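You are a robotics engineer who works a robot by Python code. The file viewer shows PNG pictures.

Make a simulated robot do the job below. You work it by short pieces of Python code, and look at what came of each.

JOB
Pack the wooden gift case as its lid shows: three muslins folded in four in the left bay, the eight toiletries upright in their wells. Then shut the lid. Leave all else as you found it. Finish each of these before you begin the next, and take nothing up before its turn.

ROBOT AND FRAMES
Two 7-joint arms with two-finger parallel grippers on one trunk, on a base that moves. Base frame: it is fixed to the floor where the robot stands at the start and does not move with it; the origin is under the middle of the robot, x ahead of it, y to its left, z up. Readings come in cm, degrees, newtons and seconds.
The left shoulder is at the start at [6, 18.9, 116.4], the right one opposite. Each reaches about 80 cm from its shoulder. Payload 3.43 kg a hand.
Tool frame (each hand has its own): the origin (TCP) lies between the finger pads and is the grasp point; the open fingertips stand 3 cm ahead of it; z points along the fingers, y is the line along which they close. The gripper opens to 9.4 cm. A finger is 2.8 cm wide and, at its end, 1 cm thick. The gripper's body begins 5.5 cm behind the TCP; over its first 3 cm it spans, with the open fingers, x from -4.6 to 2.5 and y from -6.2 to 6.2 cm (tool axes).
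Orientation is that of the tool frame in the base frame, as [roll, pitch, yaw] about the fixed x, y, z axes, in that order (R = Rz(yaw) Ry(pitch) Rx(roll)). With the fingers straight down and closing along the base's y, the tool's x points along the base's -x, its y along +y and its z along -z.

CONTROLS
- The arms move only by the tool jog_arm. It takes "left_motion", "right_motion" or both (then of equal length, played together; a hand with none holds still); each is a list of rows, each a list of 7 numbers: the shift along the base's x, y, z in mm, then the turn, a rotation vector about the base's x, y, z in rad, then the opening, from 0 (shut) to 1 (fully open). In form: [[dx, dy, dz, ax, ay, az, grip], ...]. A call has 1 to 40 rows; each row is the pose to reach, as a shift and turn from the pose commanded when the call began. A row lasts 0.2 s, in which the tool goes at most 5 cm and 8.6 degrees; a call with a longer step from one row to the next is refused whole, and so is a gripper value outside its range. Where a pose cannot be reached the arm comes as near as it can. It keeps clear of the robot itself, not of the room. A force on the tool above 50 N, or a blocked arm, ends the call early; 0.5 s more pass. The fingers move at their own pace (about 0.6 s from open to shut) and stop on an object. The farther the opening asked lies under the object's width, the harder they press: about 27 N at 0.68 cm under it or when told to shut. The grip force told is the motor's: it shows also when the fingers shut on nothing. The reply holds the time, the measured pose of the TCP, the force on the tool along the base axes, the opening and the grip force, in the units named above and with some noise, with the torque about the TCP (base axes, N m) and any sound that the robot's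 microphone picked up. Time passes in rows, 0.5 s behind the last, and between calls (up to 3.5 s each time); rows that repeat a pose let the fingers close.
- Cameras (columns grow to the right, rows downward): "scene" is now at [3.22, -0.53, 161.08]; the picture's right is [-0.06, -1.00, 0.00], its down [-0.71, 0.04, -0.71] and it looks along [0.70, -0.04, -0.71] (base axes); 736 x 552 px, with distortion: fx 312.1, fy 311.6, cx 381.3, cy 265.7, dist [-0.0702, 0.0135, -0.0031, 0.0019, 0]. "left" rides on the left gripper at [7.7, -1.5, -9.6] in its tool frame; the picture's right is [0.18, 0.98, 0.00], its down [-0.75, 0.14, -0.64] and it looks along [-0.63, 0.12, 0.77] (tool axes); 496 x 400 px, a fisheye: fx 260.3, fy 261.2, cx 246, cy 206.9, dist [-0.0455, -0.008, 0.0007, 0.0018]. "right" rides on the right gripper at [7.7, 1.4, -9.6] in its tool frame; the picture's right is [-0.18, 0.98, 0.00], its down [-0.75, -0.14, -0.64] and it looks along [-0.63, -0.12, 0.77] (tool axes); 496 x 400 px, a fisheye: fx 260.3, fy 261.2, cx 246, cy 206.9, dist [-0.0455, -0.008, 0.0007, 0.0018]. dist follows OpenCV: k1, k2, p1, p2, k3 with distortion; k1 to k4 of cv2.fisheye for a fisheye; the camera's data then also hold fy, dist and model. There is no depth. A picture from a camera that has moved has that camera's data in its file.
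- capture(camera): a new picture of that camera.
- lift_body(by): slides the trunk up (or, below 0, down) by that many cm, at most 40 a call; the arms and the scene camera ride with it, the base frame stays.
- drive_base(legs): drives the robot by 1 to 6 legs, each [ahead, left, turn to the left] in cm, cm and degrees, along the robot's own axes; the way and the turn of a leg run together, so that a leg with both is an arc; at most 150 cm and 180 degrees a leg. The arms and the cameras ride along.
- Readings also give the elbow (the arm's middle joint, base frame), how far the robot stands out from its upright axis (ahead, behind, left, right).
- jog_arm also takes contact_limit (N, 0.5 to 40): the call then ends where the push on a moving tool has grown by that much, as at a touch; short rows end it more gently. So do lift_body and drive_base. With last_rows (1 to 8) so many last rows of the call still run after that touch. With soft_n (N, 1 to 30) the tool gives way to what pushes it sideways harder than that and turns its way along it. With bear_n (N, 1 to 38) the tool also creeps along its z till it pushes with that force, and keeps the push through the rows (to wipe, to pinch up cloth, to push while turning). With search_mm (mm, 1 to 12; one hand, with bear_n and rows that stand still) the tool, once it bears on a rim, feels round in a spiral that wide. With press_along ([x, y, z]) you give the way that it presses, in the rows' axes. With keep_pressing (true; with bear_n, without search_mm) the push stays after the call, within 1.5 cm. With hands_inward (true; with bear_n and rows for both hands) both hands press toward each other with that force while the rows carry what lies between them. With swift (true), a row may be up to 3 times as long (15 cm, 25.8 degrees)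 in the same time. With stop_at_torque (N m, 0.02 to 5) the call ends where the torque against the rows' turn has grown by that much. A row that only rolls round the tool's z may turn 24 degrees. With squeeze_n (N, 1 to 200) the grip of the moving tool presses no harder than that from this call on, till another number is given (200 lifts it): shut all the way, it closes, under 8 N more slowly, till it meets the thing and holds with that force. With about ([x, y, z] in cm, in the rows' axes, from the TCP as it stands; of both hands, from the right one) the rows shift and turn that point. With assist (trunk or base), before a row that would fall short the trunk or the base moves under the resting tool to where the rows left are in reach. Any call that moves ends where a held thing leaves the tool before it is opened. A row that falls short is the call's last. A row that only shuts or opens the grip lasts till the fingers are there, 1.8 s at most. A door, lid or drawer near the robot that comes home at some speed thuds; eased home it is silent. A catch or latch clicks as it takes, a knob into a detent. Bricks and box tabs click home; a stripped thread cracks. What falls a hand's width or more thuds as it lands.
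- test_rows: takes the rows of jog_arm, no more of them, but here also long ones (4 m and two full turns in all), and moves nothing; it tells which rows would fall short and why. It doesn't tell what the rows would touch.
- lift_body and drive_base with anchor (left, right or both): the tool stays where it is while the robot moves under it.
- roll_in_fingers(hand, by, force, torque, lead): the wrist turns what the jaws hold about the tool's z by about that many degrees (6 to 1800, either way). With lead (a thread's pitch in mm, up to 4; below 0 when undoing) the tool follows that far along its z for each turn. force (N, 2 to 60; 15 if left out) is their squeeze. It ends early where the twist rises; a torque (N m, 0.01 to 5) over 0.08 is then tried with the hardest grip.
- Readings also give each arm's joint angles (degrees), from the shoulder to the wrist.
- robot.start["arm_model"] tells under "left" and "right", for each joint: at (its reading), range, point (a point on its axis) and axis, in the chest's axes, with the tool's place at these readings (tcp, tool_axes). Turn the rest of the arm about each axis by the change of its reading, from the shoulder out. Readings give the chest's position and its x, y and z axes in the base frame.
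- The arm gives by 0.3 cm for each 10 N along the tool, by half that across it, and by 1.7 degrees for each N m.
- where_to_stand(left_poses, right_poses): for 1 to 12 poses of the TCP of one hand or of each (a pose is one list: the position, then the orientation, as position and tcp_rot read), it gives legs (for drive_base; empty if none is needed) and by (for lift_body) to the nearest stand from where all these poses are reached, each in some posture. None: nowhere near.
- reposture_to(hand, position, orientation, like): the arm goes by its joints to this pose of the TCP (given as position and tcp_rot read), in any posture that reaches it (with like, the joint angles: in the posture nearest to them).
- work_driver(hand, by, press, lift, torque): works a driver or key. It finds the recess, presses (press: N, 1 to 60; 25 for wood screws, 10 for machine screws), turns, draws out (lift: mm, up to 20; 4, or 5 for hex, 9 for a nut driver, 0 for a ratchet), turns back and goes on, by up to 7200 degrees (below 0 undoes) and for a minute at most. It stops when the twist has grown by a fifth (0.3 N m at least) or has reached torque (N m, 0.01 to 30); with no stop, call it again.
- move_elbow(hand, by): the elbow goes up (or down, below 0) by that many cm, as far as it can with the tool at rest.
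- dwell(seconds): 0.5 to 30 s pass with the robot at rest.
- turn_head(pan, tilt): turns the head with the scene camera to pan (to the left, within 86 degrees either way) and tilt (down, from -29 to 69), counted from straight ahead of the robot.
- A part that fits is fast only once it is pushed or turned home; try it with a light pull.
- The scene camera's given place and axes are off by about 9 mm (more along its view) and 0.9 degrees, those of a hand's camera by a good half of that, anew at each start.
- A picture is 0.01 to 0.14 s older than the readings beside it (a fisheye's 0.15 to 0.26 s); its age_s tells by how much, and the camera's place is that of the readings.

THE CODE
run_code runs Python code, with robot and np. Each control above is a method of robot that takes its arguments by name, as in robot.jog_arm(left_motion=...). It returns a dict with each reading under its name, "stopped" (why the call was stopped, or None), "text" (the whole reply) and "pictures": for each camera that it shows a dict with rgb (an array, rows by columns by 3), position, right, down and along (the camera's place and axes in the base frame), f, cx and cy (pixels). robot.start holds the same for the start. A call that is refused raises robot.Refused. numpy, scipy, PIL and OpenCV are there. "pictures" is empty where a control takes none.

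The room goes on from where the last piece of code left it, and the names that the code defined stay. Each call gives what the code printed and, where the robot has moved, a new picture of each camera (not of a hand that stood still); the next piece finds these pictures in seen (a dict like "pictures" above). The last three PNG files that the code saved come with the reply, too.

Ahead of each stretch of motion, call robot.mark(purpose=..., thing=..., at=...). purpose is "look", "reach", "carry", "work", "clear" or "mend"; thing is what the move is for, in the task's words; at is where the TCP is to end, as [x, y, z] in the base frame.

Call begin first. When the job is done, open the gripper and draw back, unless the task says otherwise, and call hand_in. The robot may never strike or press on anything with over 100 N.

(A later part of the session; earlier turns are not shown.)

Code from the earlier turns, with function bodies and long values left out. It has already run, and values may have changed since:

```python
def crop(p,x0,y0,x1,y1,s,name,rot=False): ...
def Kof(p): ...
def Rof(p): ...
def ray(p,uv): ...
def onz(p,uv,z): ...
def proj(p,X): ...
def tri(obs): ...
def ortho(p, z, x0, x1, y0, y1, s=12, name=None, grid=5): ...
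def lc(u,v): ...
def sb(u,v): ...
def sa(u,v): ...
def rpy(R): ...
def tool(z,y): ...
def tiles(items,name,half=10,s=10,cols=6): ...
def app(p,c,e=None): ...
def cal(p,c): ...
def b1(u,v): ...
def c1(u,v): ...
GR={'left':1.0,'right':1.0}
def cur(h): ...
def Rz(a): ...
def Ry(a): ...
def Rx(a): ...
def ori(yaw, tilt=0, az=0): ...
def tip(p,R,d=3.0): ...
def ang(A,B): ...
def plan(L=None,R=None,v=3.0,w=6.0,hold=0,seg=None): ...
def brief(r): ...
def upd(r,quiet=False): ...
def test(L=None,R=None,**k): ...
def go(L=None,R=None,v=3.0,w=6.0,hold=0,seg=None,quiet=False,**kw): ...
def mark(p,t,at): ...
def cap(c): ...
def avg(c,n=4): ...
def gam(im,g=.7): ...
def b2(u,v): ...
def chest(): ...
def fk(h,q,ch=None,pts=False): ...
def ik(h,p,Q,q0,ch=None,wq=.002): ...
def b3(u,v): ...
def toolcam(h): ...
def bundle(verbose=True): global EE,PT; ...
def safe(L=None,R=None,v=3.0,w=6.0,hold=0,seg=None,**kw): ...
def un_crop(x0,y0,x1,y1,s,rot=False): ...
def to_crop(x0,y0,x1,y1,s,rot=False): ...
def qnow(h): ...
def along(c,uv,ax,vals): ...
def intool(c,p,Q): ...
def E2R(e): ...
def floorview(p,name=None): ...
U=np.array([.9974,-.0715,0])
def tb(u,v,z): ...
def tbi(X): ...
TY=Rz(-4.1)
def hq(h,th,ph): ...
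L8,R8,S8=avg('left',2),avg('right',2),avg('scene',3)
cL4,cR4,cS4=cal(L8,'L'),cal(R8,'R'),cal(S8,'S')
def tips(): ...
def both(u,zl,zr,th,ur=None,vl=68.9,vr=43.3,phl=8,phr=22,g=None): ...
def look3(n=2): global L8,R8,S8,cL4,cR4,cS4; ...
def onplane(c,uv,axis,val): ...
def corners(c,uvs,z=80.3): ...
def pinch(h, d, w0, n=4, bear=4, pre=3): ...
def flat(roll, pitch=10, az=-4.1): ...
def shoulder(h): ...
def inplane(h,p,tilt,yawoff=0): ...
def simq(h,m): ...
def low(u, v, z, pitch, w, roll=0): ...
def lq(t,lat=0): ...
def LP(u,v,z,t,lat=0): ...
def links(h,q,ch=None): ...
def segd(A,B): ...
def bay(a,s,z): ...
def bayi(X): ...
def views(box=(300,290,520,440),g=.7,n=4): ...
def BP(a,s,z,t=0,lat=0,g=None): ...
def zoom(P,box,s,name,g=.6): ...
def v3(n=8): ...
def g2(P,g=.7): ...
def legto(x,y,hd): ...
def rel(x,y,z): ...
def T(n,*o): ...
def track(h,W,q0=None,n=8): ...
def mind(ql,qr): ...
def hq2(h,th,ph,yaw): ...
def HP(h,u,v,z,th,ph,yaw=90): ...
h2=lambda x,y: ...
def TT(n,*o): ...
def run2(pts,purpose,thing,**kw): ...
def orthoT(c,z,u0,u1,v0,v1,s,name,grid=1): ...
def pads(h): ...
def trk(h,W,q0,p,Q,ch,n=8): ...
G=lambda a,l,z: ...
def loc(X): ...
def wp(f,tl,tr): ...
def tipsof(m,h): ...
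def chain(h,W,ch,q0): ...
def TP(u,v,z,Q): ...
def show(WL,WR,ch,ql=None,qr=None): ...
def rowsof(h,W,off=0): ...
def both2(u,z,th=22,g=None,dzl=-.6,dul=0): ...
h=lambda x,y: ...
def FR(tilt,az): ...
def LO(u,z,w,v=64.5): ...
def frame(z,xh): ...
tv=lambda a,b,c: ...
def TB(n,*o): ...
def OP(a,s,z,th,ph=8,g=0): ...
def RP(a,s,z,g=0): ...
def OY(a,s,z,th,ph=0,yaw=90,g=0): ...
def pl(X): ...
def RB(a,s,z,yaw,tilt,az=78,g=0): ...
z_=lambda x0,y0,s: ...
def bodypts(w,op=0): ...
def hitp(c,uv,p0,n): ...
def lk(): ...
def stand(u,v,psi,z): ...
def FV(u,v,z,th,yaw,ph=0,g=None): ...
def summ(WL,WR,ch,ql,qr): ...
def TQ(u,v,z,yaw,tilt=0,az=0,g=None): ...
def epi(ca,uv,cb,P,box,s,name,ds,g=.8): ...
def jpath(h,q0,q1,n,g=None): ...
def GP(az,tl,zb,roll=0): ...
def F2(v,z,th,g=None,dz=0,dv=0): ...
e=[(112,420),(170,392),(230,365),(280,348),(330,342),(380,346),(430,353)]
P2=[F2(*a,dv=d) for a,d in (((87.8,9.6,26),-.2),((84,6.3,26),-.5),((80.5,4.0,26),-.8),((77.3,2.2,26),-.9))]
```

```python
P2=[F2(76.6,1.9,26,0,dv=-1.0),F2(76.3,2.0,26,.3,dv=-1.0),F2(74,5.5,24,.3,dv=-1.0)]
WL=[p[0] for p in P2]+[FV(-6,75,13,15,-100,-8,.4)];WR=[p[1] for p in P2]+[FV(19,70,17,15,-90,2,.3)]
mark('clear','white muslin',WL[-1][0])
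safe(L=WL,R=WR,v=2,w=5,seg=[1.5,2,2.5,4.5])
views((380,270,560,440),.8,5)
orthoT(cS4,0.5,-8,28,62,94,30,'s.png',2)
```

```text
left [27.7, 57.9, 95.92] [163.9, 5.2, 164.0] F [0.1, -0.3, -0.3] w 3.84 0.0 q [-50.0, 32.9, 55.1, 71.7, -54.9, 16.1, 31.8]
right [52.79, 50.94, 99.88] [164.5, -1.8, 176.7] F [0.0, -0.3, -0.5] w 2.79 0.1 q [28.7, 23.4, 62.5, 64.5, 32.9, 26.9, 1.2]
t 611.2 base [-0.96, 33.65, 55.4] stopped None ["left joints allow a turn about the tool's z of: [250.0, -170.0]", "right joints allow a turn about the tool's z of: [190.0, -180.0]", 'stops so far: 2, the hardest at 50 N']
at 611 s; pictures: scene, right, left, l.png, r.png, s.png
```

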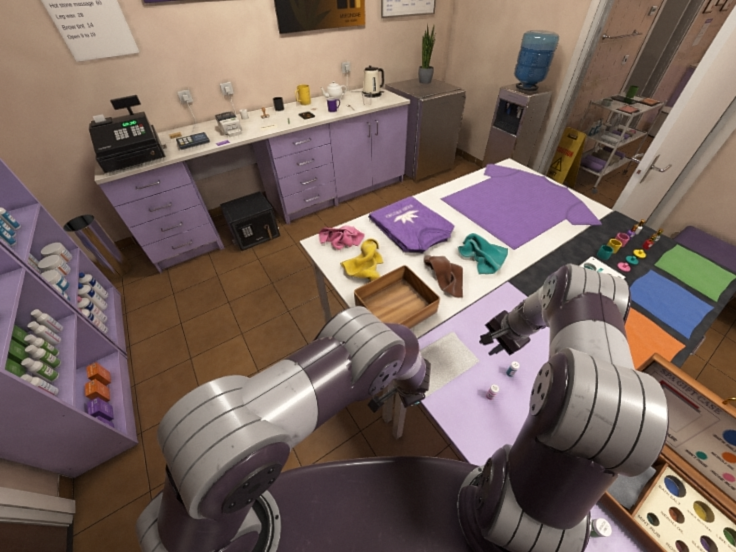

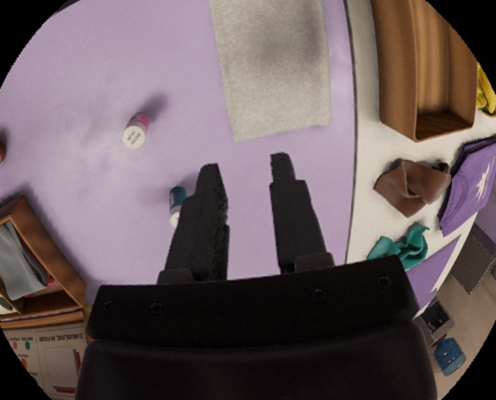

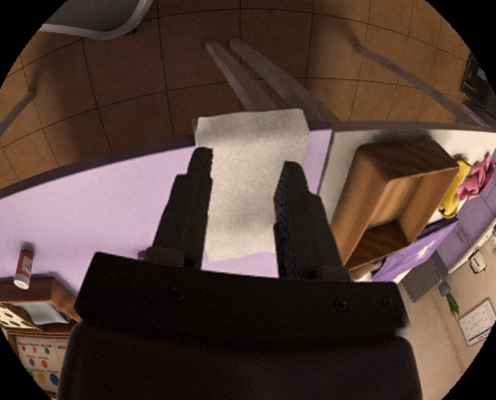

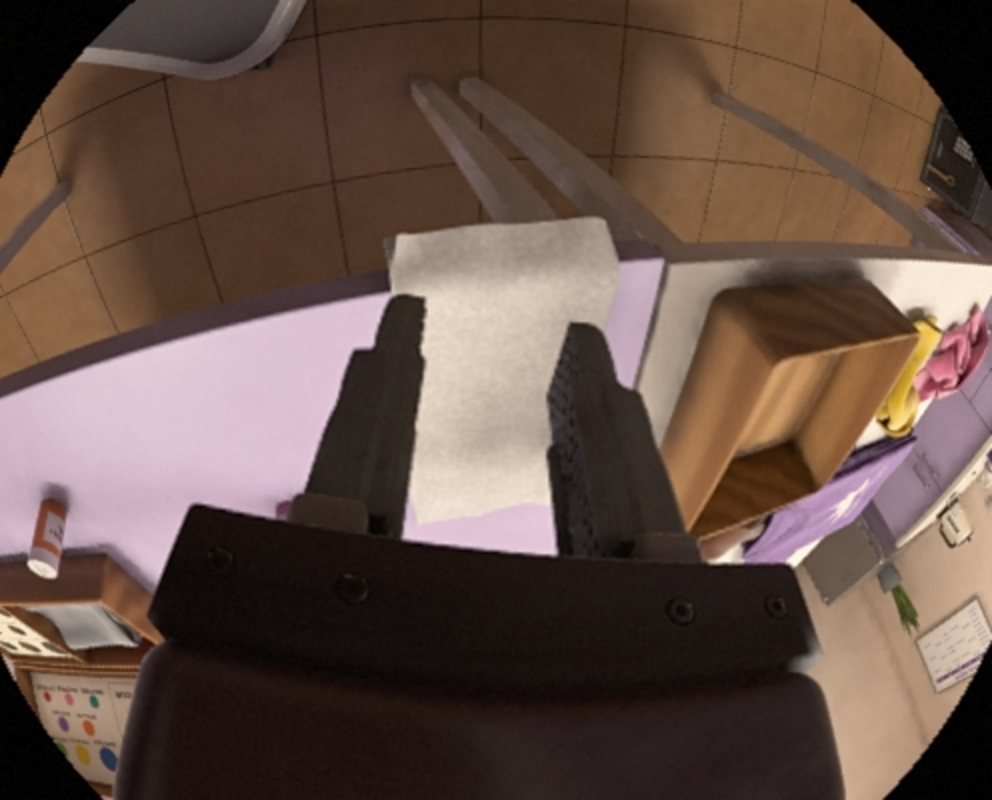

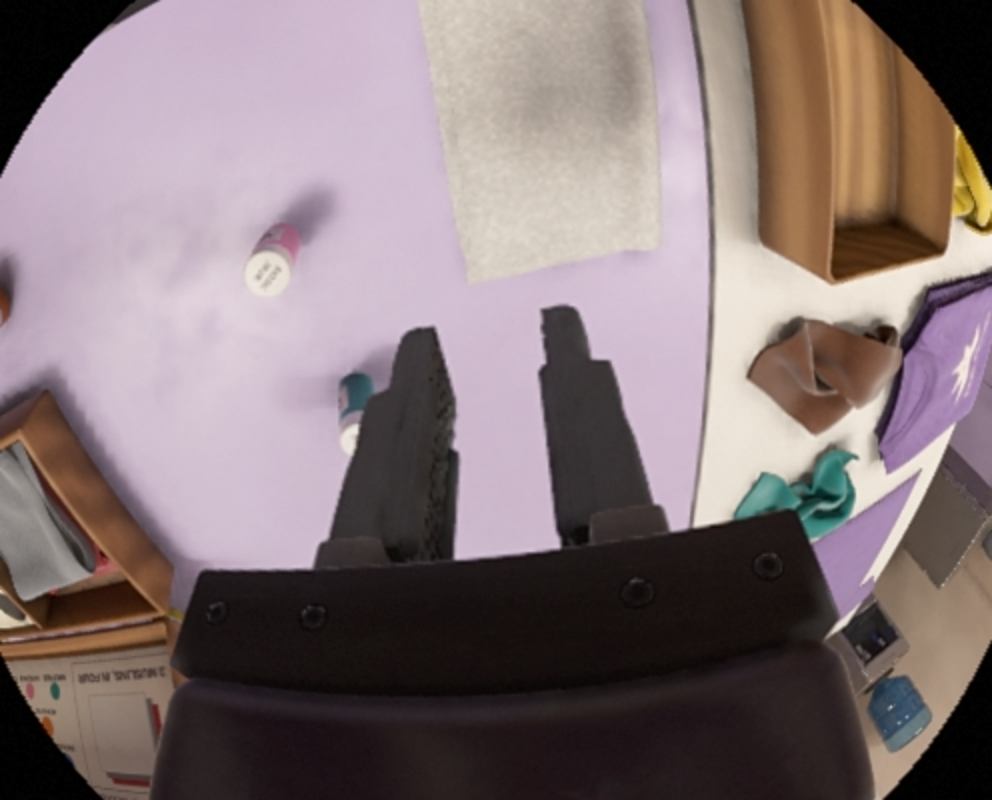

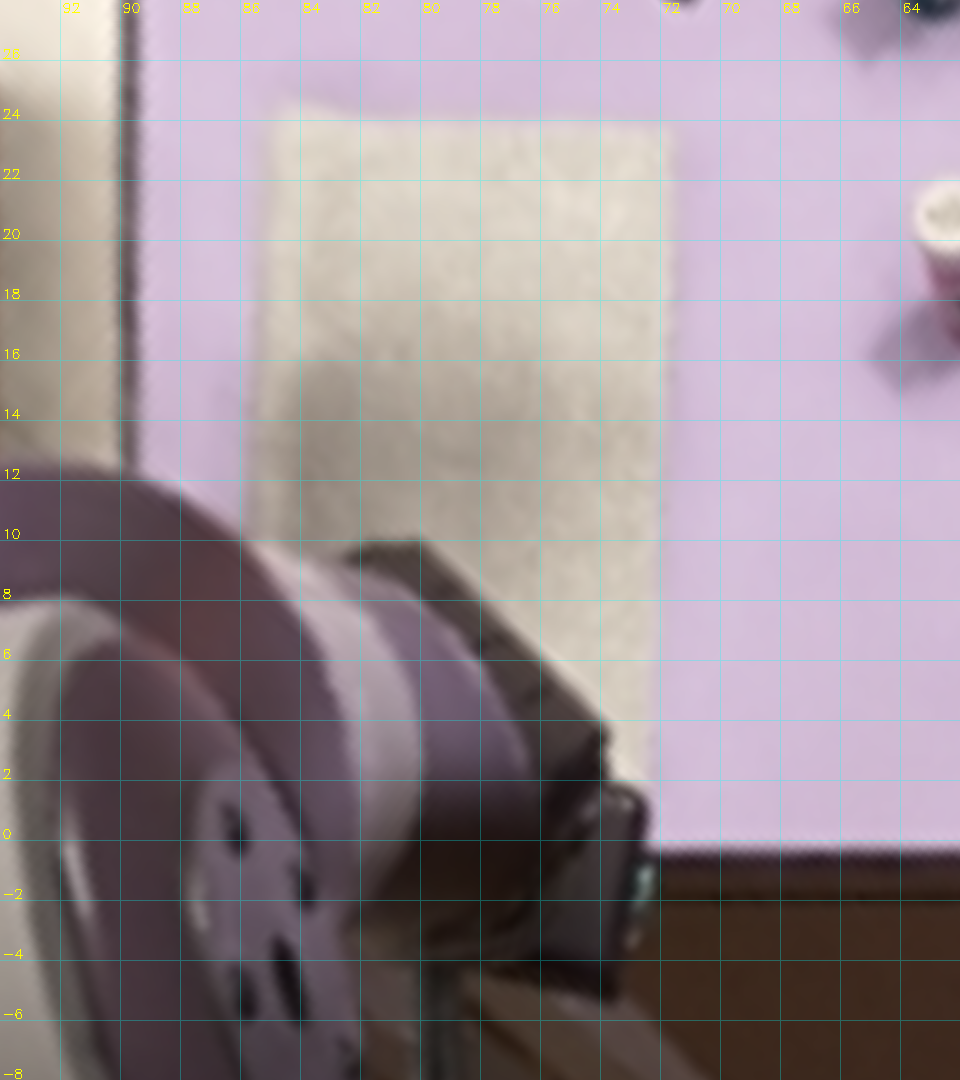

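```python
def FL(u,v,z,tilt,g=None,az=-2): return TQ(u,v,z,az-90,tilt,az,g)
c=chest()
for dz in (10,15,20):
    c2=(c[0]-[0,0,dz],c[1])
    q,e=ik('left',*FL(-6,79.3,-1,101)[:2],np.array([-45,70,40,50,0,-70,-90.]),c2)
    W=[FL(-6,79.3,-1,101),FL(0,79.3,-.5,101),FL(1,79.3,5,88),FL(5,79.3,13,65),FL(11,79.3,20,45),FL(17,79.3,25,30),FL(17,79.3,32,22)]
    print(dz);
    for x in chain('left',[w[:2] for w in W],c2,q): print('  ',x,tbi(links('left',x[0],c2)[3]))
TT('near corner',(cL4,h(396,236)),(cS4,proj(cS4,tb(-3,73,-.8))))
for z in (-.5,-1,-1.5): print([tbi(onz(cL4,h(*q),80+z)) for q in ((386,240),(396,236),(480,224),(540,221),(600,217))])
```

```text
10
   (array([ -14.,  100.,   45.,   37.,  -48., -103.,  -92.]), 0) [-30.8  78.3  21.6]
   (array([-23., 102.,  39.,  34., -38., -97., -87.]), 0) [-27.8  76.3  21.6]
   (array([-23.,  71.,  53.,  57., -38., -89., -91.]), 0) [-25.   78.3  32.8]
   (array([-29.,  39.,  49.,  82., -36., -56., -83.]), 0) [-23.7  75.9  48.8]
   (array([-37.,  40.,  18.,  86., -68., -19., -41.]), 0) [-22.5  72.5  57. ]
   (array([ -41.,   61.,  -11.,   67., -163.,  -36.,   58.]), 0) [-19.2  71.7  54.6]
   (array([ -40.,   62.,  -12.,   50., -164.,  -58.,   62.]), 3.02) [-19.3  72.2  54.4]
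15
   (array([ -14.,   84.,   55.,   47.,  -48., -105.,  -94.]), 0) [-29.6  79.6  21.8]
   (array([ -23.,   85.,   50.,   43.,  -39., -100.,  -89.]), 0) [-26.4  77.4  22.1]
   (array([-23.,  58.,  57.,  66., -38., -89., -91.]), 0) [-24.9  78.4  32.9]
   (array([-29.,  29.,  49.,  87., -38., -53., -80.]), 0) [-25.4  74.9  48.2]
   (array([-37.,  37.,  12.,  91., -85., -18., -24.]), 0) [-24.   71.8  54.8]
   (array([ -41.,   58.,  -12.,   64., -164.,  -43.,   60.]), 0.3) [-20.2  71.4  51.3]
   (array([ -39.,   62.,  -12.,   40., -164.,  -68.,   64.]), 3.59) [-19.4  72.7  49.4]
20
   (array([ -14.,   70.,   61.,   57.,  -49., -106.,  -96.]), 0) [-28.9  80.3  21.8]
   (array([ -23.,   71.,   56.,   53.,  -39., -101.,  -90.]), 0) [-25.5  78.   22.2]
   (array([-23.,  46.,  60.,  74., -38., -88., -90.]), 0) [-25.4  78.   32.7]
   (array([-29.,  21.,  46.,  92., -40., -49., -76.]), 0) [-27.4  73.7  47.2]
   (array([ -37.,   35.,    4.,   94., -105.,  -18.,   -3.]), 0) [-25.9  71.1  52.5]
   (array([ -40.,   56.,  -12.,   59., -164.,  -50.,   61.]), 0.94) [-20.9  71.6  47.3]
   (array([ -39.,   64.,  -12.,   26., -164.,  -79.,   66.]), 4.24) [-19.   72.9  43.4]
near corner [-2.7 73.3 -1.2] 2.0
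[array([-2.7, 72.9, -0.5]), array([-2.9, 73.5, -0.5]), array([-2.9, 78. , -0.5]), array([-2.7, 81.4, -0.5]), array([-2.7, 85.1, -0.5])]
[array([-2.4, 72.9, -1. ]), array([-2.6, 73.5, -1. ]), array([-2.6, 78.1, -1. ]), array([-2.4, 81.6, -1. ]), array([-2.4, 85.3, -1. ])]
[array([-2.2, 73. , -1.5]), array([-2.3, 73.5, -1.5]), array([-2.4, 78.2, -1.5]), array([-2.2, 81.8, -1.5]), array([-2.2, 85.6, -1.5])]
at 611 s; pictures: none, as the robot has not moved
```

```python
w=FL(-6.5,79.4,9.7,94,.55)
q1,e=ik('left',*w[:2],np.array([-15,85,50,45,-46,-98,-92.]));print(q1,e)
WL=jpath('left',qnow('left'),q1,6)
WL=[(p_,Q_,.4+.025*(i+1)) for i,(p_,Q_,g_) in enumerate(WL)];WL[-1]=w
for x in WL: print(tbi(x[0]+3*x[1][:,2]),np.degrees(np.arccos(-x[1][2,2])).round())
WR=[FV(19-.5*i,70-2*i,17+3*i,15,-90,2,.3) for i in range(1,7)]
m=plan(L=WL,R=WR,v=3,w=7);print(len(m['left_motion']),robot.test_rows(**m)['text'])
show([x[:2] for x in WL],[x[:2] for x in WR],chest())
```

```text
[-12.  88.  52.  45. -50. -98. -95.] 0.0
[-3.6 73.9  8.4] 18.0
[-1.5 73.4  5.7] 30.0
[-0.3 73.8  4.8] 46.0
[-0.3 75.3  5.6] 62.0
[-2.2 77.5  7.5] 78.0
[-6.5 79.4  9.7] 94.0
20 every row is in reach
   [-44  41  56  66 -65  -3  22] 0 [30 16 63 70 30 29  2] 0 26.8
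   [-37  45  71  46 -68 -19   5] 0 [33  9 63 75 29 31  2] 0 30.2
   [-31  53  80  29 -64 -35 -16] 0 [35  2 63 80 27 34  2] 0 32.4
   [-25  63  83  16 -60 -52 -39] 0 [38 -4 61 85 25 37  1] 0 34.2
   [-18  75  84   6 -54 -69 -61] 0 [41 -9 59 89 23 41  1] 0 35.7
   [-12  87  82   2 -49 -88 -82] 0 [ 44 -14  56  91  21  46   0] 0 36.6
at 611 s; pictures: scene
```

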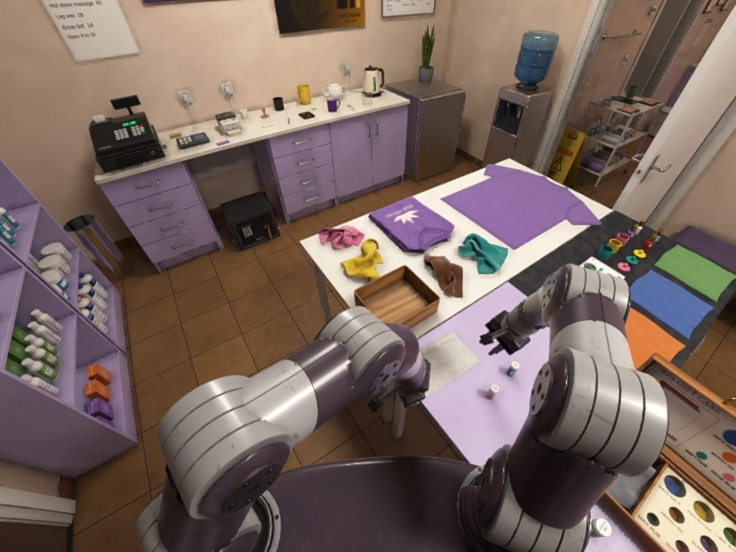

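```python
offs=[(-.5,0,1.5),(-2.5,0,4),(-4,0,5),(-4.5,0,4),(-3,0,2),(0,0,0)]
WL=[(p_+TY@np.array(o),Q_,g_) for (p_,Q_,g_),o in zip(WL,offs)]
WR=[FV(19-.8*i,70-1.5*i,17+2.3*i,15,-90,2,.3) for i in range(1,7)]
mark('reach','white muslin',WL[-1][0]-[0,0,10])
safe(L=WL,R=WR,v=3,w=7)
r=robot.lift_body(by=-10);upd(r);tips()
look3(5)
zoom(L8,(100,20,400,290),4,'l.png',.7);zoom(S8,(340,310,500,440),6,'s.png',.8)
```

```text
left [24.97, 63.36, 89.45] [85.9, 0.0, 83.7] F [0.1, 0.1, 0.3] w 5.04 0.1 q [-12.6, 86.5, 73.9, 14.3, -49.0, -90.7, -86.1]
right [47.34, 42.54, 113.73] [165.2, -1.8, 176.7] F [-0.2, 0.0, -0.7] w 2.79 0.0 q [37.9, -6.7, 54.3, 97.1, 26.4, 34.3, -0.6]
t 615.8 base [-0.96, 33.65, 55.4] stopped None ["left joints allow a turn about the tool's z of: [60.0, -270.0]", "right joints allow a turn about the tool's z of: [180.0, -170.0]", 'stops so far: 2, the hardest at 50 N']
left [24.89, 63.33, 79.57] [85.9, 0.0, 83.7] F [0.2, 0.1, 0.0] w 5.04 0.0 q [-12.6, 86.1, 73.5, 15.7, -49.0, -91.1, -86.4]
right [47.32, 42.57, 103.81] [165.2, -1.7, 176.7] F [0.0, -0.3, -0.3] w 2.79 0.1 q [37.9, -6.8, 54.5, 96.9, 26.2, 34.4, -0.4]
t 617.6 base [-0.97, 33.65, 55.4] stopped None ['stops so far: 2, the hardest at 50 N']
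left tip [-6.6 79.3 -0.2]
right tip [14.2 61.1 20.9]
at 618 s; pictures: scene, right, left, l.png, s.png
```

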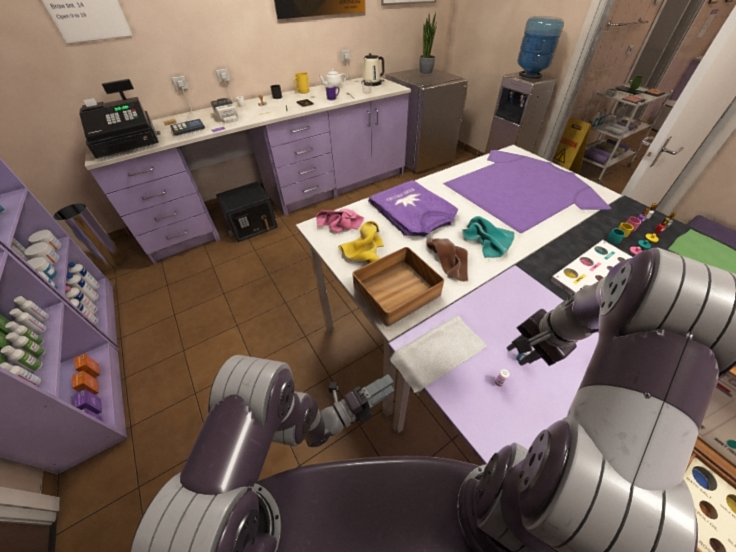

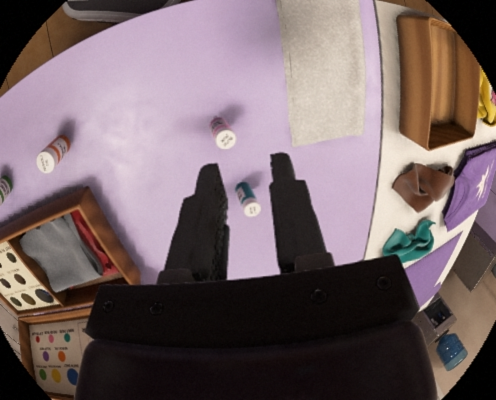

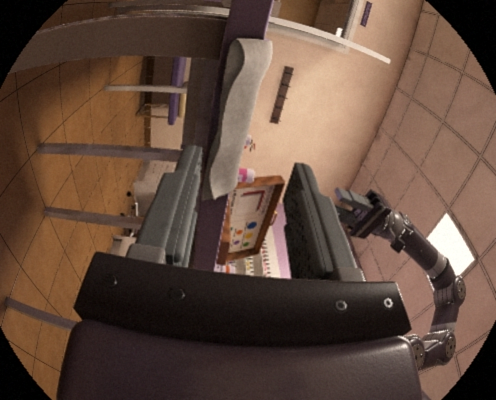

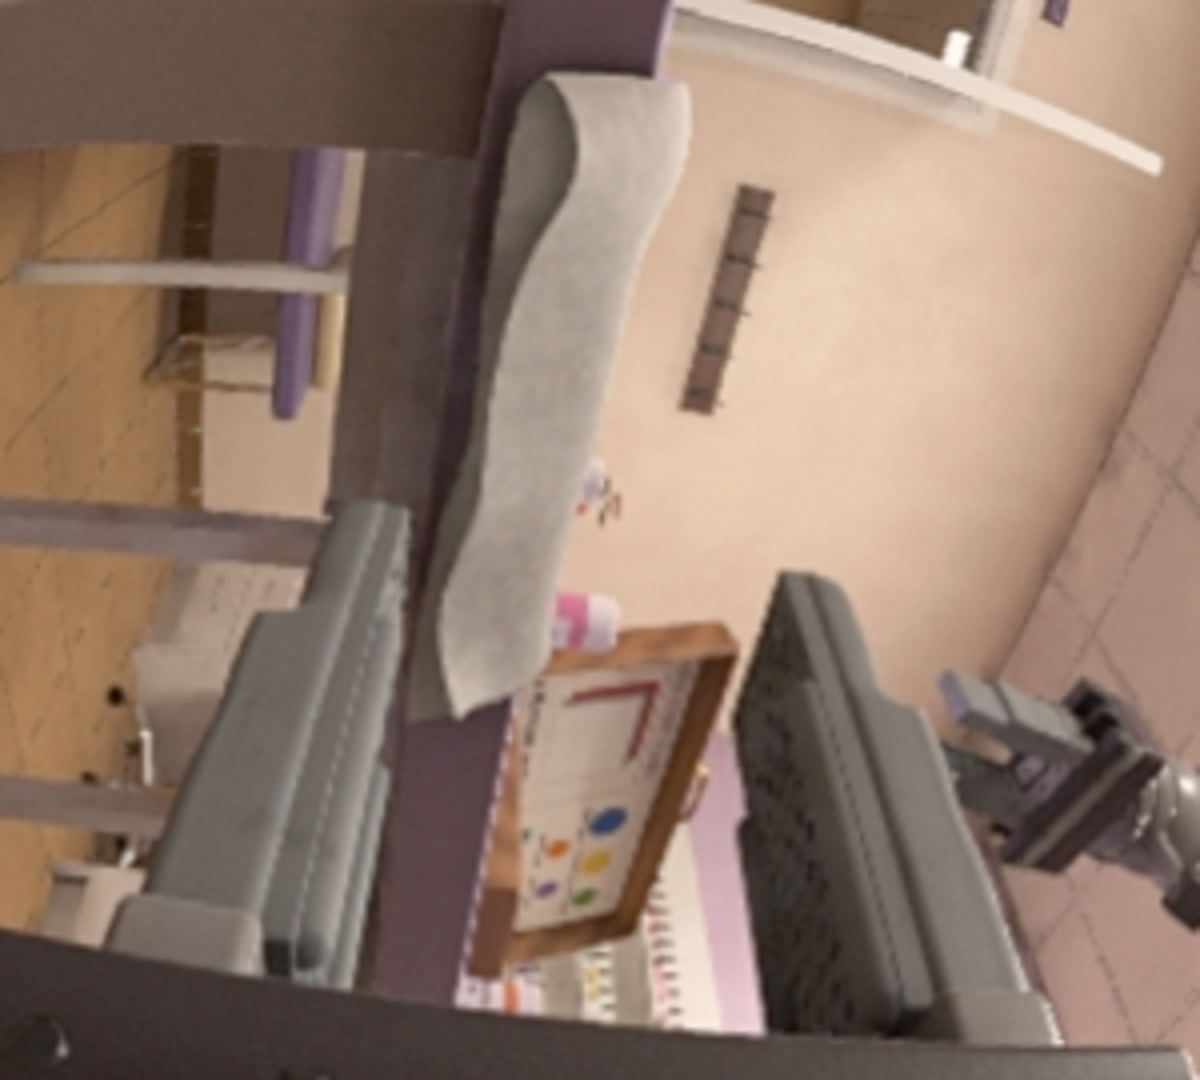

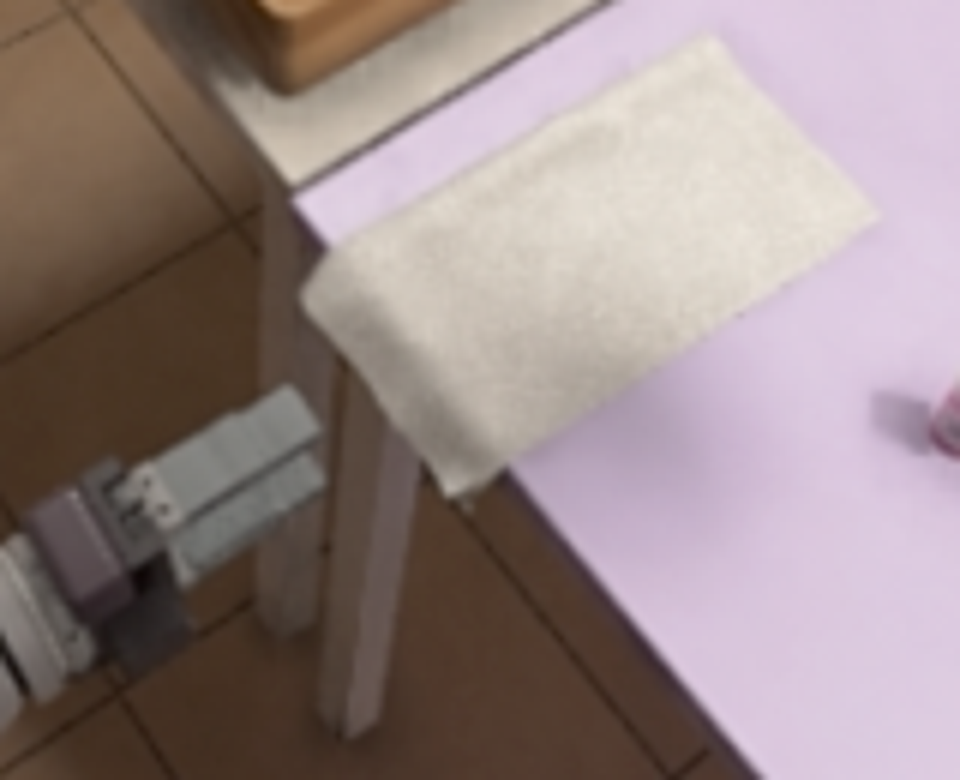

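```python
fl=z_(100,20,4);fs=z_(340,310,6)
TT('corner top',(cL4,fl(460,716)),(cS4,fs(452,497)))
TT('corner low',(cL4,fl(410,720)),(cS4,fs(468,507)))
TT('spine',(cL4,fl(548,76)),(cS4,fs(300,293)))
for q in ((512,135),(490,250),(478,380),(462,460),(435,540)): print('low',tbi(hitp(cL4,fl(*q),tb(-2.3,0,0),U)))
for q in ((578,150),(530,260),(495,360),(480,480),(445,590)): print('top',tbi(hitp(cL4,fl(*q),tb(-2.6,0,0),U)))
for q in ((667,0),(657,75),(508,700),(465,960)): print('edge top',tbi(hitp(cL4,fl(*q),tb(0,0,0),U)))
for q in ((505,0),(455,300),(395,720),(370,950)): print('edge bot',tbi(hitp(cL4,fl(*q),tb(0,0,0),U)))
p,Q=cur('left');print([tbi(p+Q@[0,y,3]) for y in (-2.5,2.5)],tbi(cL4['position']))
```

```text
corner top [-2.6 73.4 -1.4] 1.7
corner low [-2.  72.7 -2.4] 0.6
spine [-2.2 86.  -1.8] 1.8
low [-2.3 85.1 -2.1]
low [-2.3 83.1 -2.1]
low [-2.3 80.7 -1.9]
low [-2.3 79.2 -2. ]
low [-2.3 77.5 -2.3]
top [-2.6 85.  -1.1]
top [-2.6 83.1 -1.5]
top [-2.6 81.3 -1.7]
top [-2.6 79.  -1.6]
top [-2.6 76.6 -2. ]
edge top [ 0.  87.8  0.1]
edge top [ 0.  86.3  0.2]
edge top [ 0.  72.  -0.1]
edge top [ 0.  61.7 -0. ]
edge bot [ 0.  87.3 -2.6]
edge bot [-0.  81.4 -2.5]
edge bot [-0.  71.  -2.7]
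edge bot [ 0.  61.8 -3. ]
[array([-6.4, 79.3, -2.7]), array([-6.8, 79.3,  2.3])] [-18.7  87.4  -2.5]
at 618 s; pictures: none, as the robot has not moved
```

```python
def SC(u,zl,op,tilt=94,v=79.4):
    Q=TY@ori(-92,tilt,-2);y=Q[:,1]*np.sign(Q[2,1]);return (tb(u,v,zl)+y*op/2-3*Q[:,2],Q,op/9.4)
W=[SC(-3.6,-3.3,5.3),SC(-0.45,-3.3,5.3),SC(-0.5,-2.0,4.0),SC(-0.5,-0.7,2.4)]
mark('reach','white muslin',W[-1][0])
safe(L=W,v=1.3,w=4)
look3(4);zoom(L8,(130,20,370,260),4,'l.png',.7);zoom(S8,(360,320,460,410),9,'s.png',.8)
```

```text
left [30.93, 62.9, 80.15] [85.9, 0.2, 84.1] F [-0.3, 0.1, 0.1] w 2.37 0.0 q [-21.8, 87.0, 65.9, 17.1, -39.6, -86.5, -83.4]
right [47.36, 42.57, 103.76] [165.2, -1.8, 176.7] F [-0.3, 0.1, -0.4] w 2.79 0.1 q [37.9, -5.8, 52.5, 98.3, 26.5, 34.0, -0.7]
t 619.5 base [-0.96, 33.65, 55.4] stopped None ["left joints allow a turn about the tool's z of: [90.0, -260.0]", 'stops so far: 2, the hardest at 50 N']
at 620 s; pictures: scene, left, l.png, s.png
```

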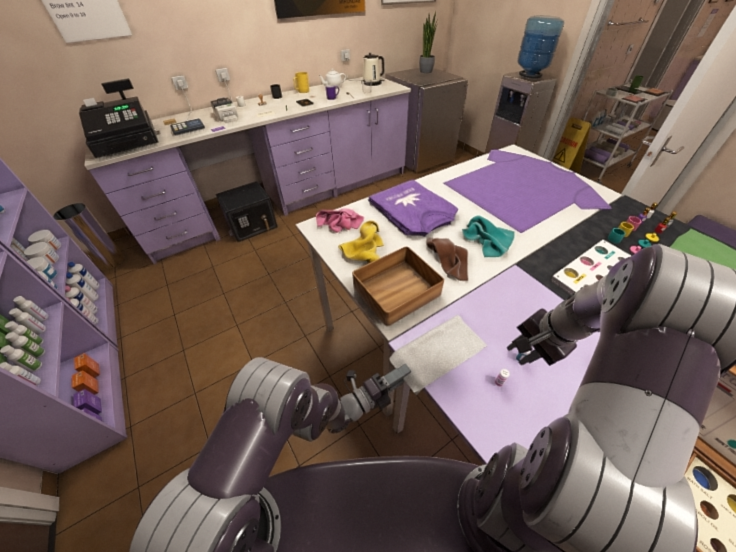

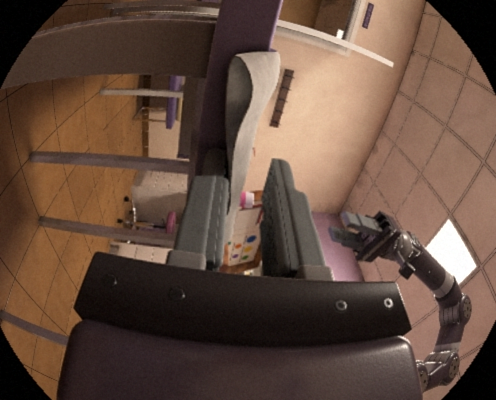

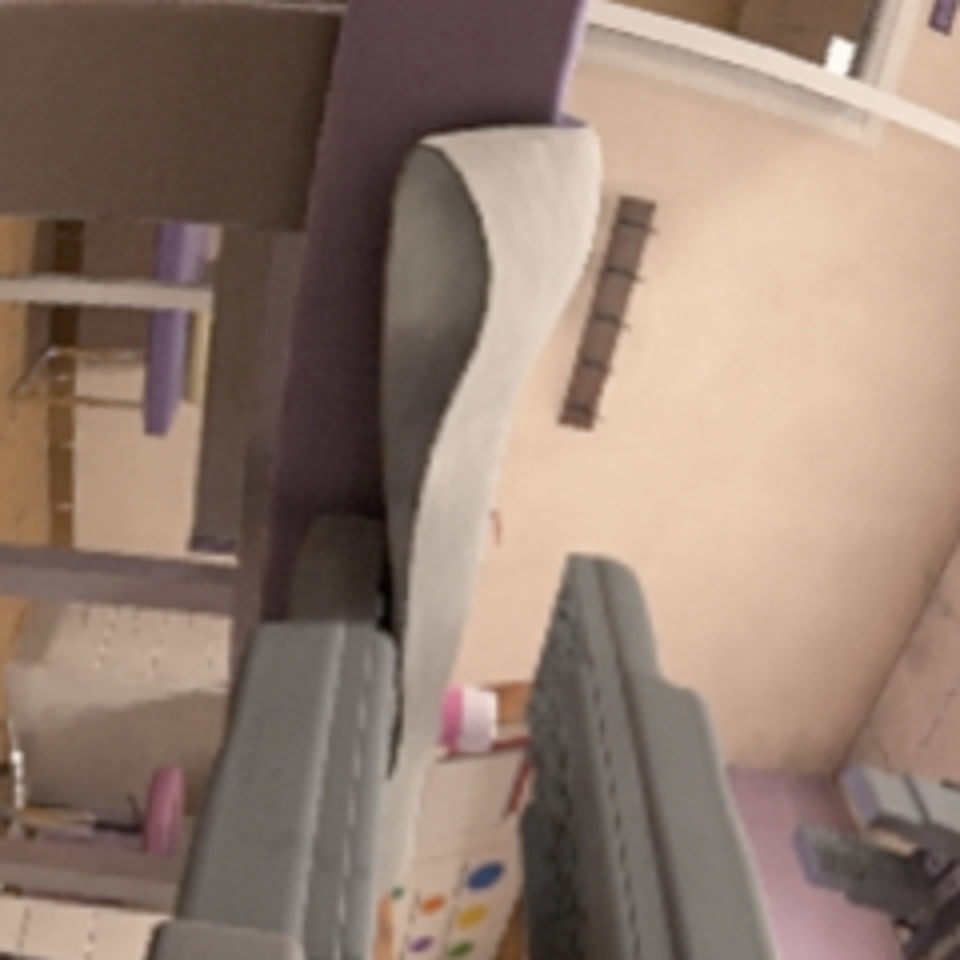

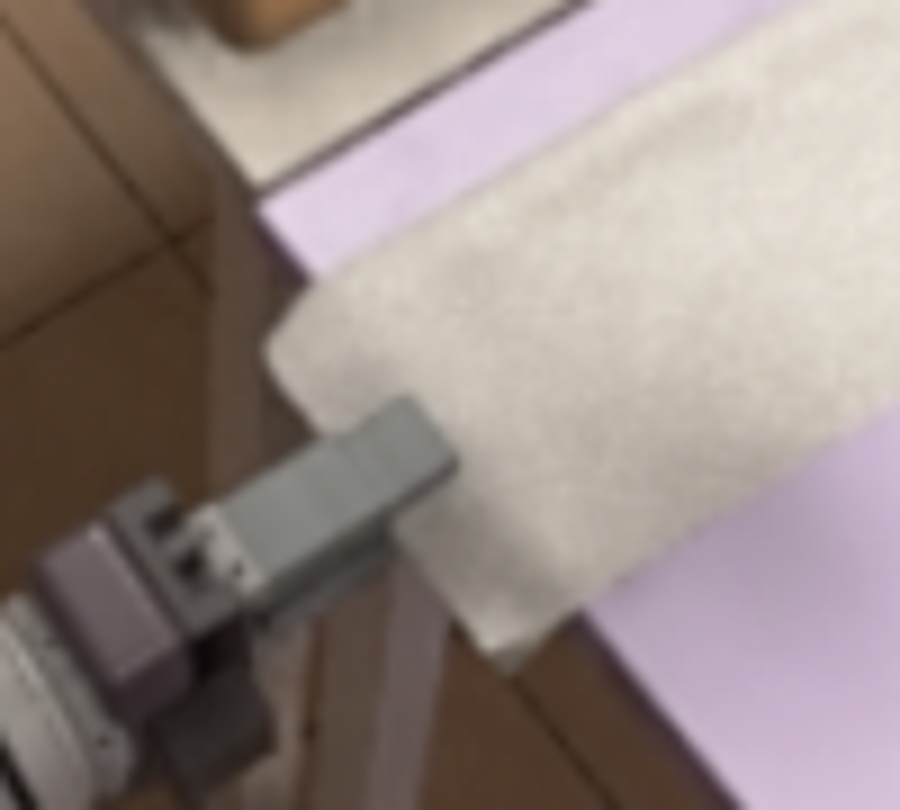

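```python
p,Q=cur('left');d=(TY@np.array([0.1,0,-.15])*10).round(2).tolist()
mark('reach','white muslin',p)
r=robot.jog_arm(left_motion=[d+[0,0,0,0]]);GR['left']=0;upd(r)
look3(4);zoom(L8,(130,20,370,260),4,'l.png',.7);zoom(S8,(360,320,460,410),9,'s.png',.8)
```

```text
left [31.05, 62.92, 80.09] [85.9, 0.2, 84.1] F [-0.2, 0.2, 0.0] w 0.24 26.5 q [-21.8, 87.3, 65.5, 17.0, -39.5, -86.2, -83.3]
right [47.34, 42.56, 103.76] [165.2, -1.7, 176.7] F [-0.1, 0.2, -0.6] w 2.79 0.1 q [37.9, -5.8, 52.5, 98.3, 26.5, 34.0, -0.8]
t 620.2 base [-0.96, 33.65, 55.4] stopped None ["left joints allow a turn about the tool's z of: [90.0, -260.0]", 'stops so far: 2, the hardest at 50 N']
at 620 s; pictures: scene, left, l.png, s.png
```

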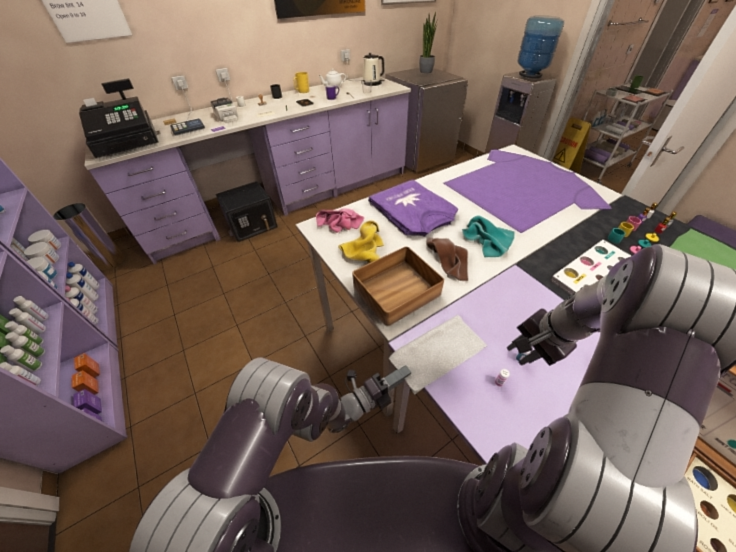

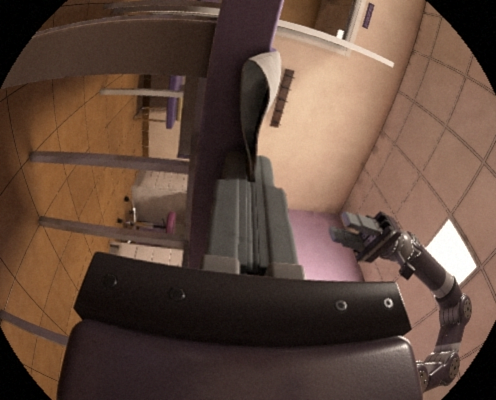

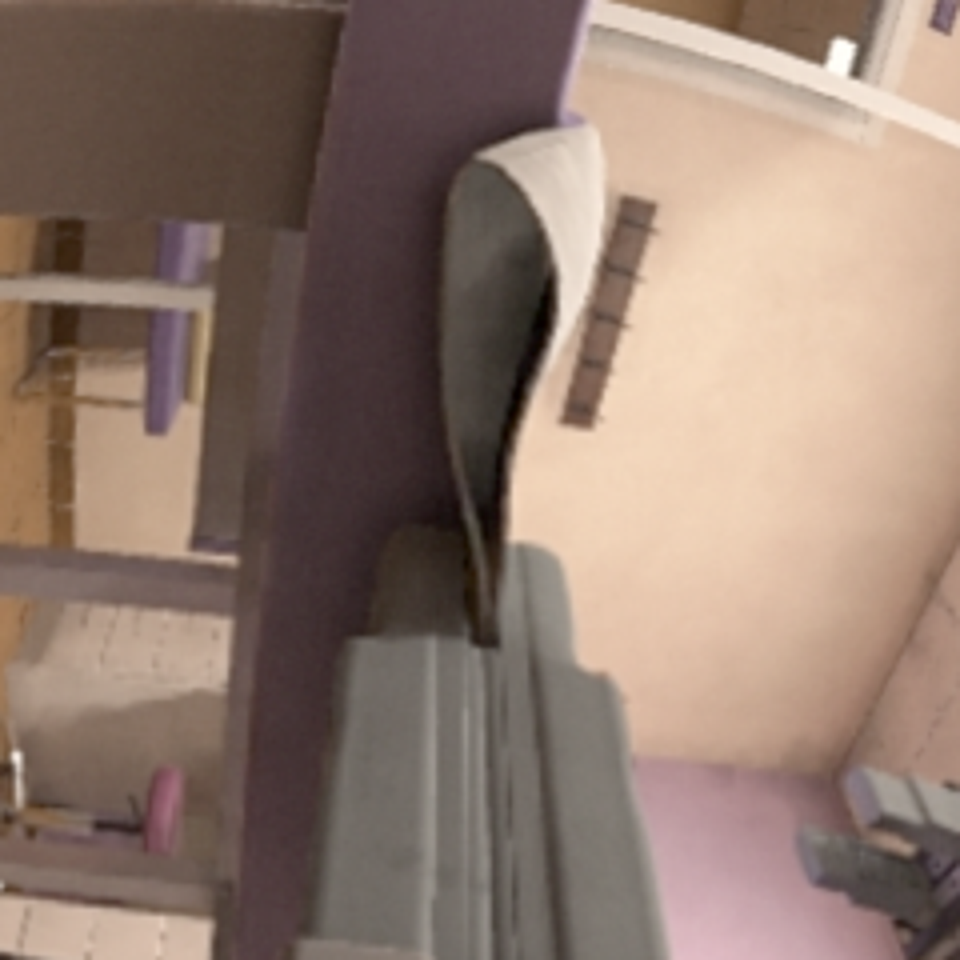

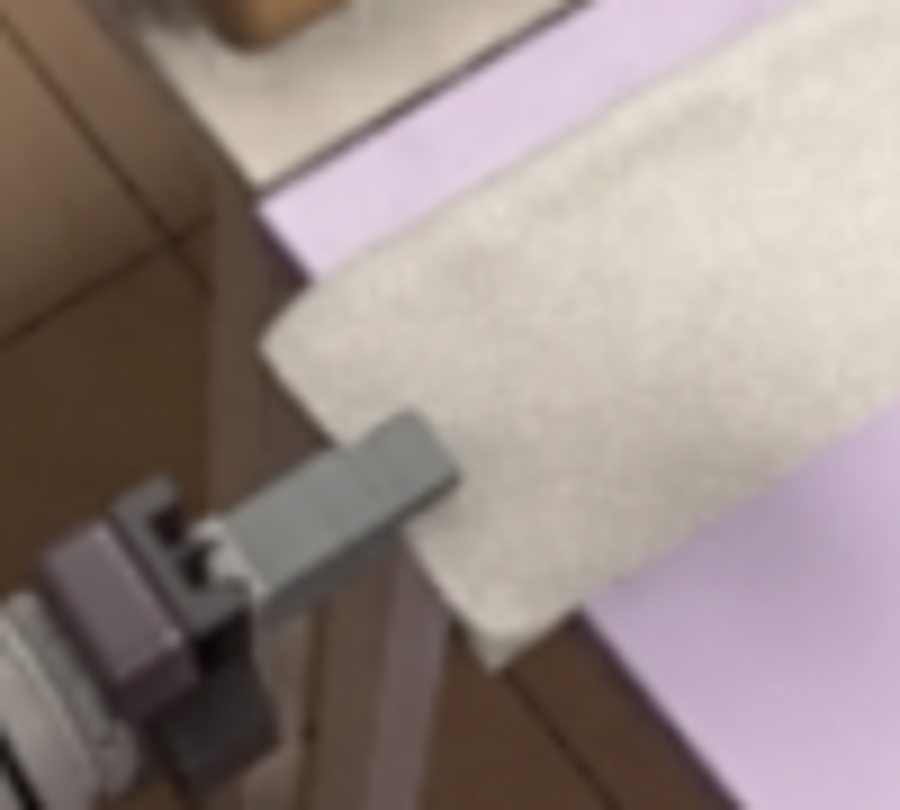

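```python
print(tbi(bay(0,9.15,0)),tbi(bay(-13,9,34)))
c=chest();cb=stand(-19.6,33.2,0,c[0][2])
def OW(a,s,z,th,yaw=-90,g=0): return OY(a,s,z,th,0,yaw,g)
w0=OW(-13.5,9.5,35,22)
q0b,e=ik('left',*w0[:2],np.array([-40,7,18,114,-17,32,-40.]),cb);print(q0b,e)
LAY=[OW(-13.5,9.5,28,18),OW(-8,9.5,26.5,18),OW(-2,9.5,24,22),OW(3,9.5,20,26),OW(9,9.5,15,30),OW(8,9.5,12,32),OW(2,9.5,9.5,35),OW(-4,9.5,6.5,38)]
for x in chain('left',[w[:2] for w in LAY],cb,q0b): print('   ',x)
WL=[FL(0,79.3,3.5,86,0),FL(2,79.3,10.5,70,0),FL(5.5,79.3,18,57,0,3),FL(8,79.3,26,48,0,14)]
o=chain('left',[w[:2] for w in WL],c,qnow('left'));print(o)
WL+=jpath('left',o[-1][0],q0b,4,0)
for x in WL: print(tbi(x[0]+3*x[1][:,2]),np.degrees(np.arccos(-x[1][2,2])).round(),(TY.T@x[1][:,0]).round(2))
m=plan(L=WL,v=2.3,w=6);print(len(m['left_motion']),robot.test_rows(**m)['text'])
print([mind(x[0],qnow('right'))[0] for x in chain('left',[w[:2] for w in WL],c,qnow('left'))])
```

```text
[30.3 30.9  0. ] [17.3 31.  34. ]
[-45.  -2.  14. 114. -24.  40. -28.] 0.0
    (array([-43.,   5.,  19., 115., -25.,  30., -27.]), 0)
    (array([-37.,  14.,  18., 107., -22.,  29., -35.]), 0)
    (array([-33.,  22.,  19.,  98., -29.,  25., -32.]), 0)
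    (array([-30.,  30.,  23.,  89., -40.,  20., -24.]), 0)
    (array([-27.,  42.,  25.,  74., -50.,  17., -17.]), 0)
    (array([-28.,  38.,  40.,  66., -66.,  16.,  -1.]), 0)
    (array([-33.,  21.,  73.,  54., -85.,  18.,  23.]), 0)
    (array([-40.,  11.,  95.,  46., -98.,  23.,  42.]), 0)
[(array([-22.,  66.,  78.,  27., -40., -79., -84.]), 0), (array([-26.,  30.,  85.,  50., -40., -58., -80.]), 0), (array([-34.,  12.,  75.,  64., -39., -31., -68.]), 0), (array([-41.,   8.,  57.,  71., -38.,  -5., -55.]), 0)]
[-0.  79.3  3.5] 86.0 [ 0.03  1.   -0.  ]
[ 2.  79.3 10.5] 70.0 [ 0.03  1.   -0.  ]
[ 5.5 79.3 18. ] 57.0 [-0.05  1.   -0.  ]
[ 8.  79.3 26. ] 48.0 [-0.24  0.97  0.  ]
[ 4.5 80.3 28.8] 41.0 [-0.43  0.9  -0.04]
[-0.2 80.2 31.3] 35.0 [-0.6   0.8  -0.06]
[-5.9 79.4 33.6] 28.0 [-0.75  0.66 -0.05]
[-12.4  77.9  35.5] 22.0 [-0.86  0.5  -0.01]
24 every row is in reach
[34.8, 33.3, 26.5, 23.1, 25.4, 27.4, 26.8, 26.2]
at 620 s; pictures: scene
```

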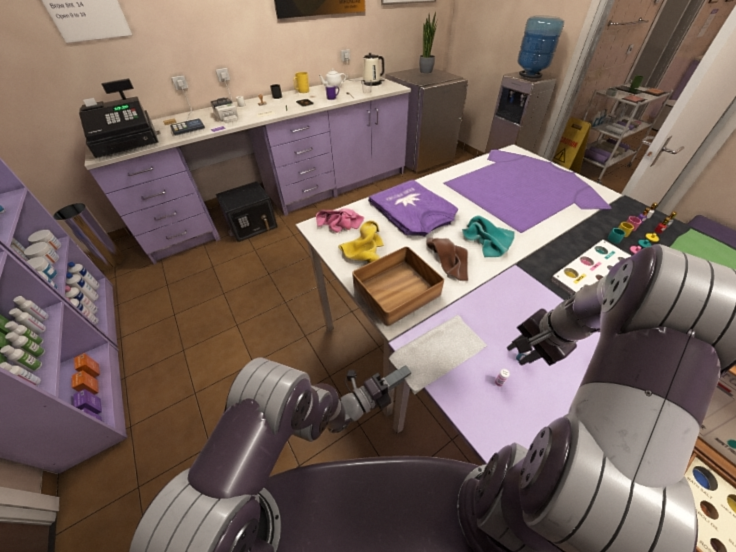

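```python
mark('carry','white muslin',WL[-1][0])
go(L=WL,v=2.0,w=5,hold=1)
views((320,270,440,430),.8,4)
zoom(S8,(320,270,440,430),6,'s.png',.8)
```

```text
left [21.37, 60.99, 118.27] [157.7, 0.2, 145.4] F [0.0, 0.1, -0.6] w 0.24 27.5 q [-45.4, -18.6, 44.3, 94.2, -21.9, 45.9, -31.3]
right [47.27, 42.5, 103.75] [165.1, -1.7, 176.7] F [0.0, 0.2, -0.6] w 2.79 0.2 q [37.9, -6.6, 54.5, 97.0, 26.4, 34.1, -0.6]
t 626.5 base [-0.96, 33.65, 55.4] stopped None ["left joints allow a turn about the tool's z of: [140.0, -200.0]", 'stops so far: 2, the hardest at 50 N']
at 627 s; pictures: scene, left, l.png, r.png, s.png
```

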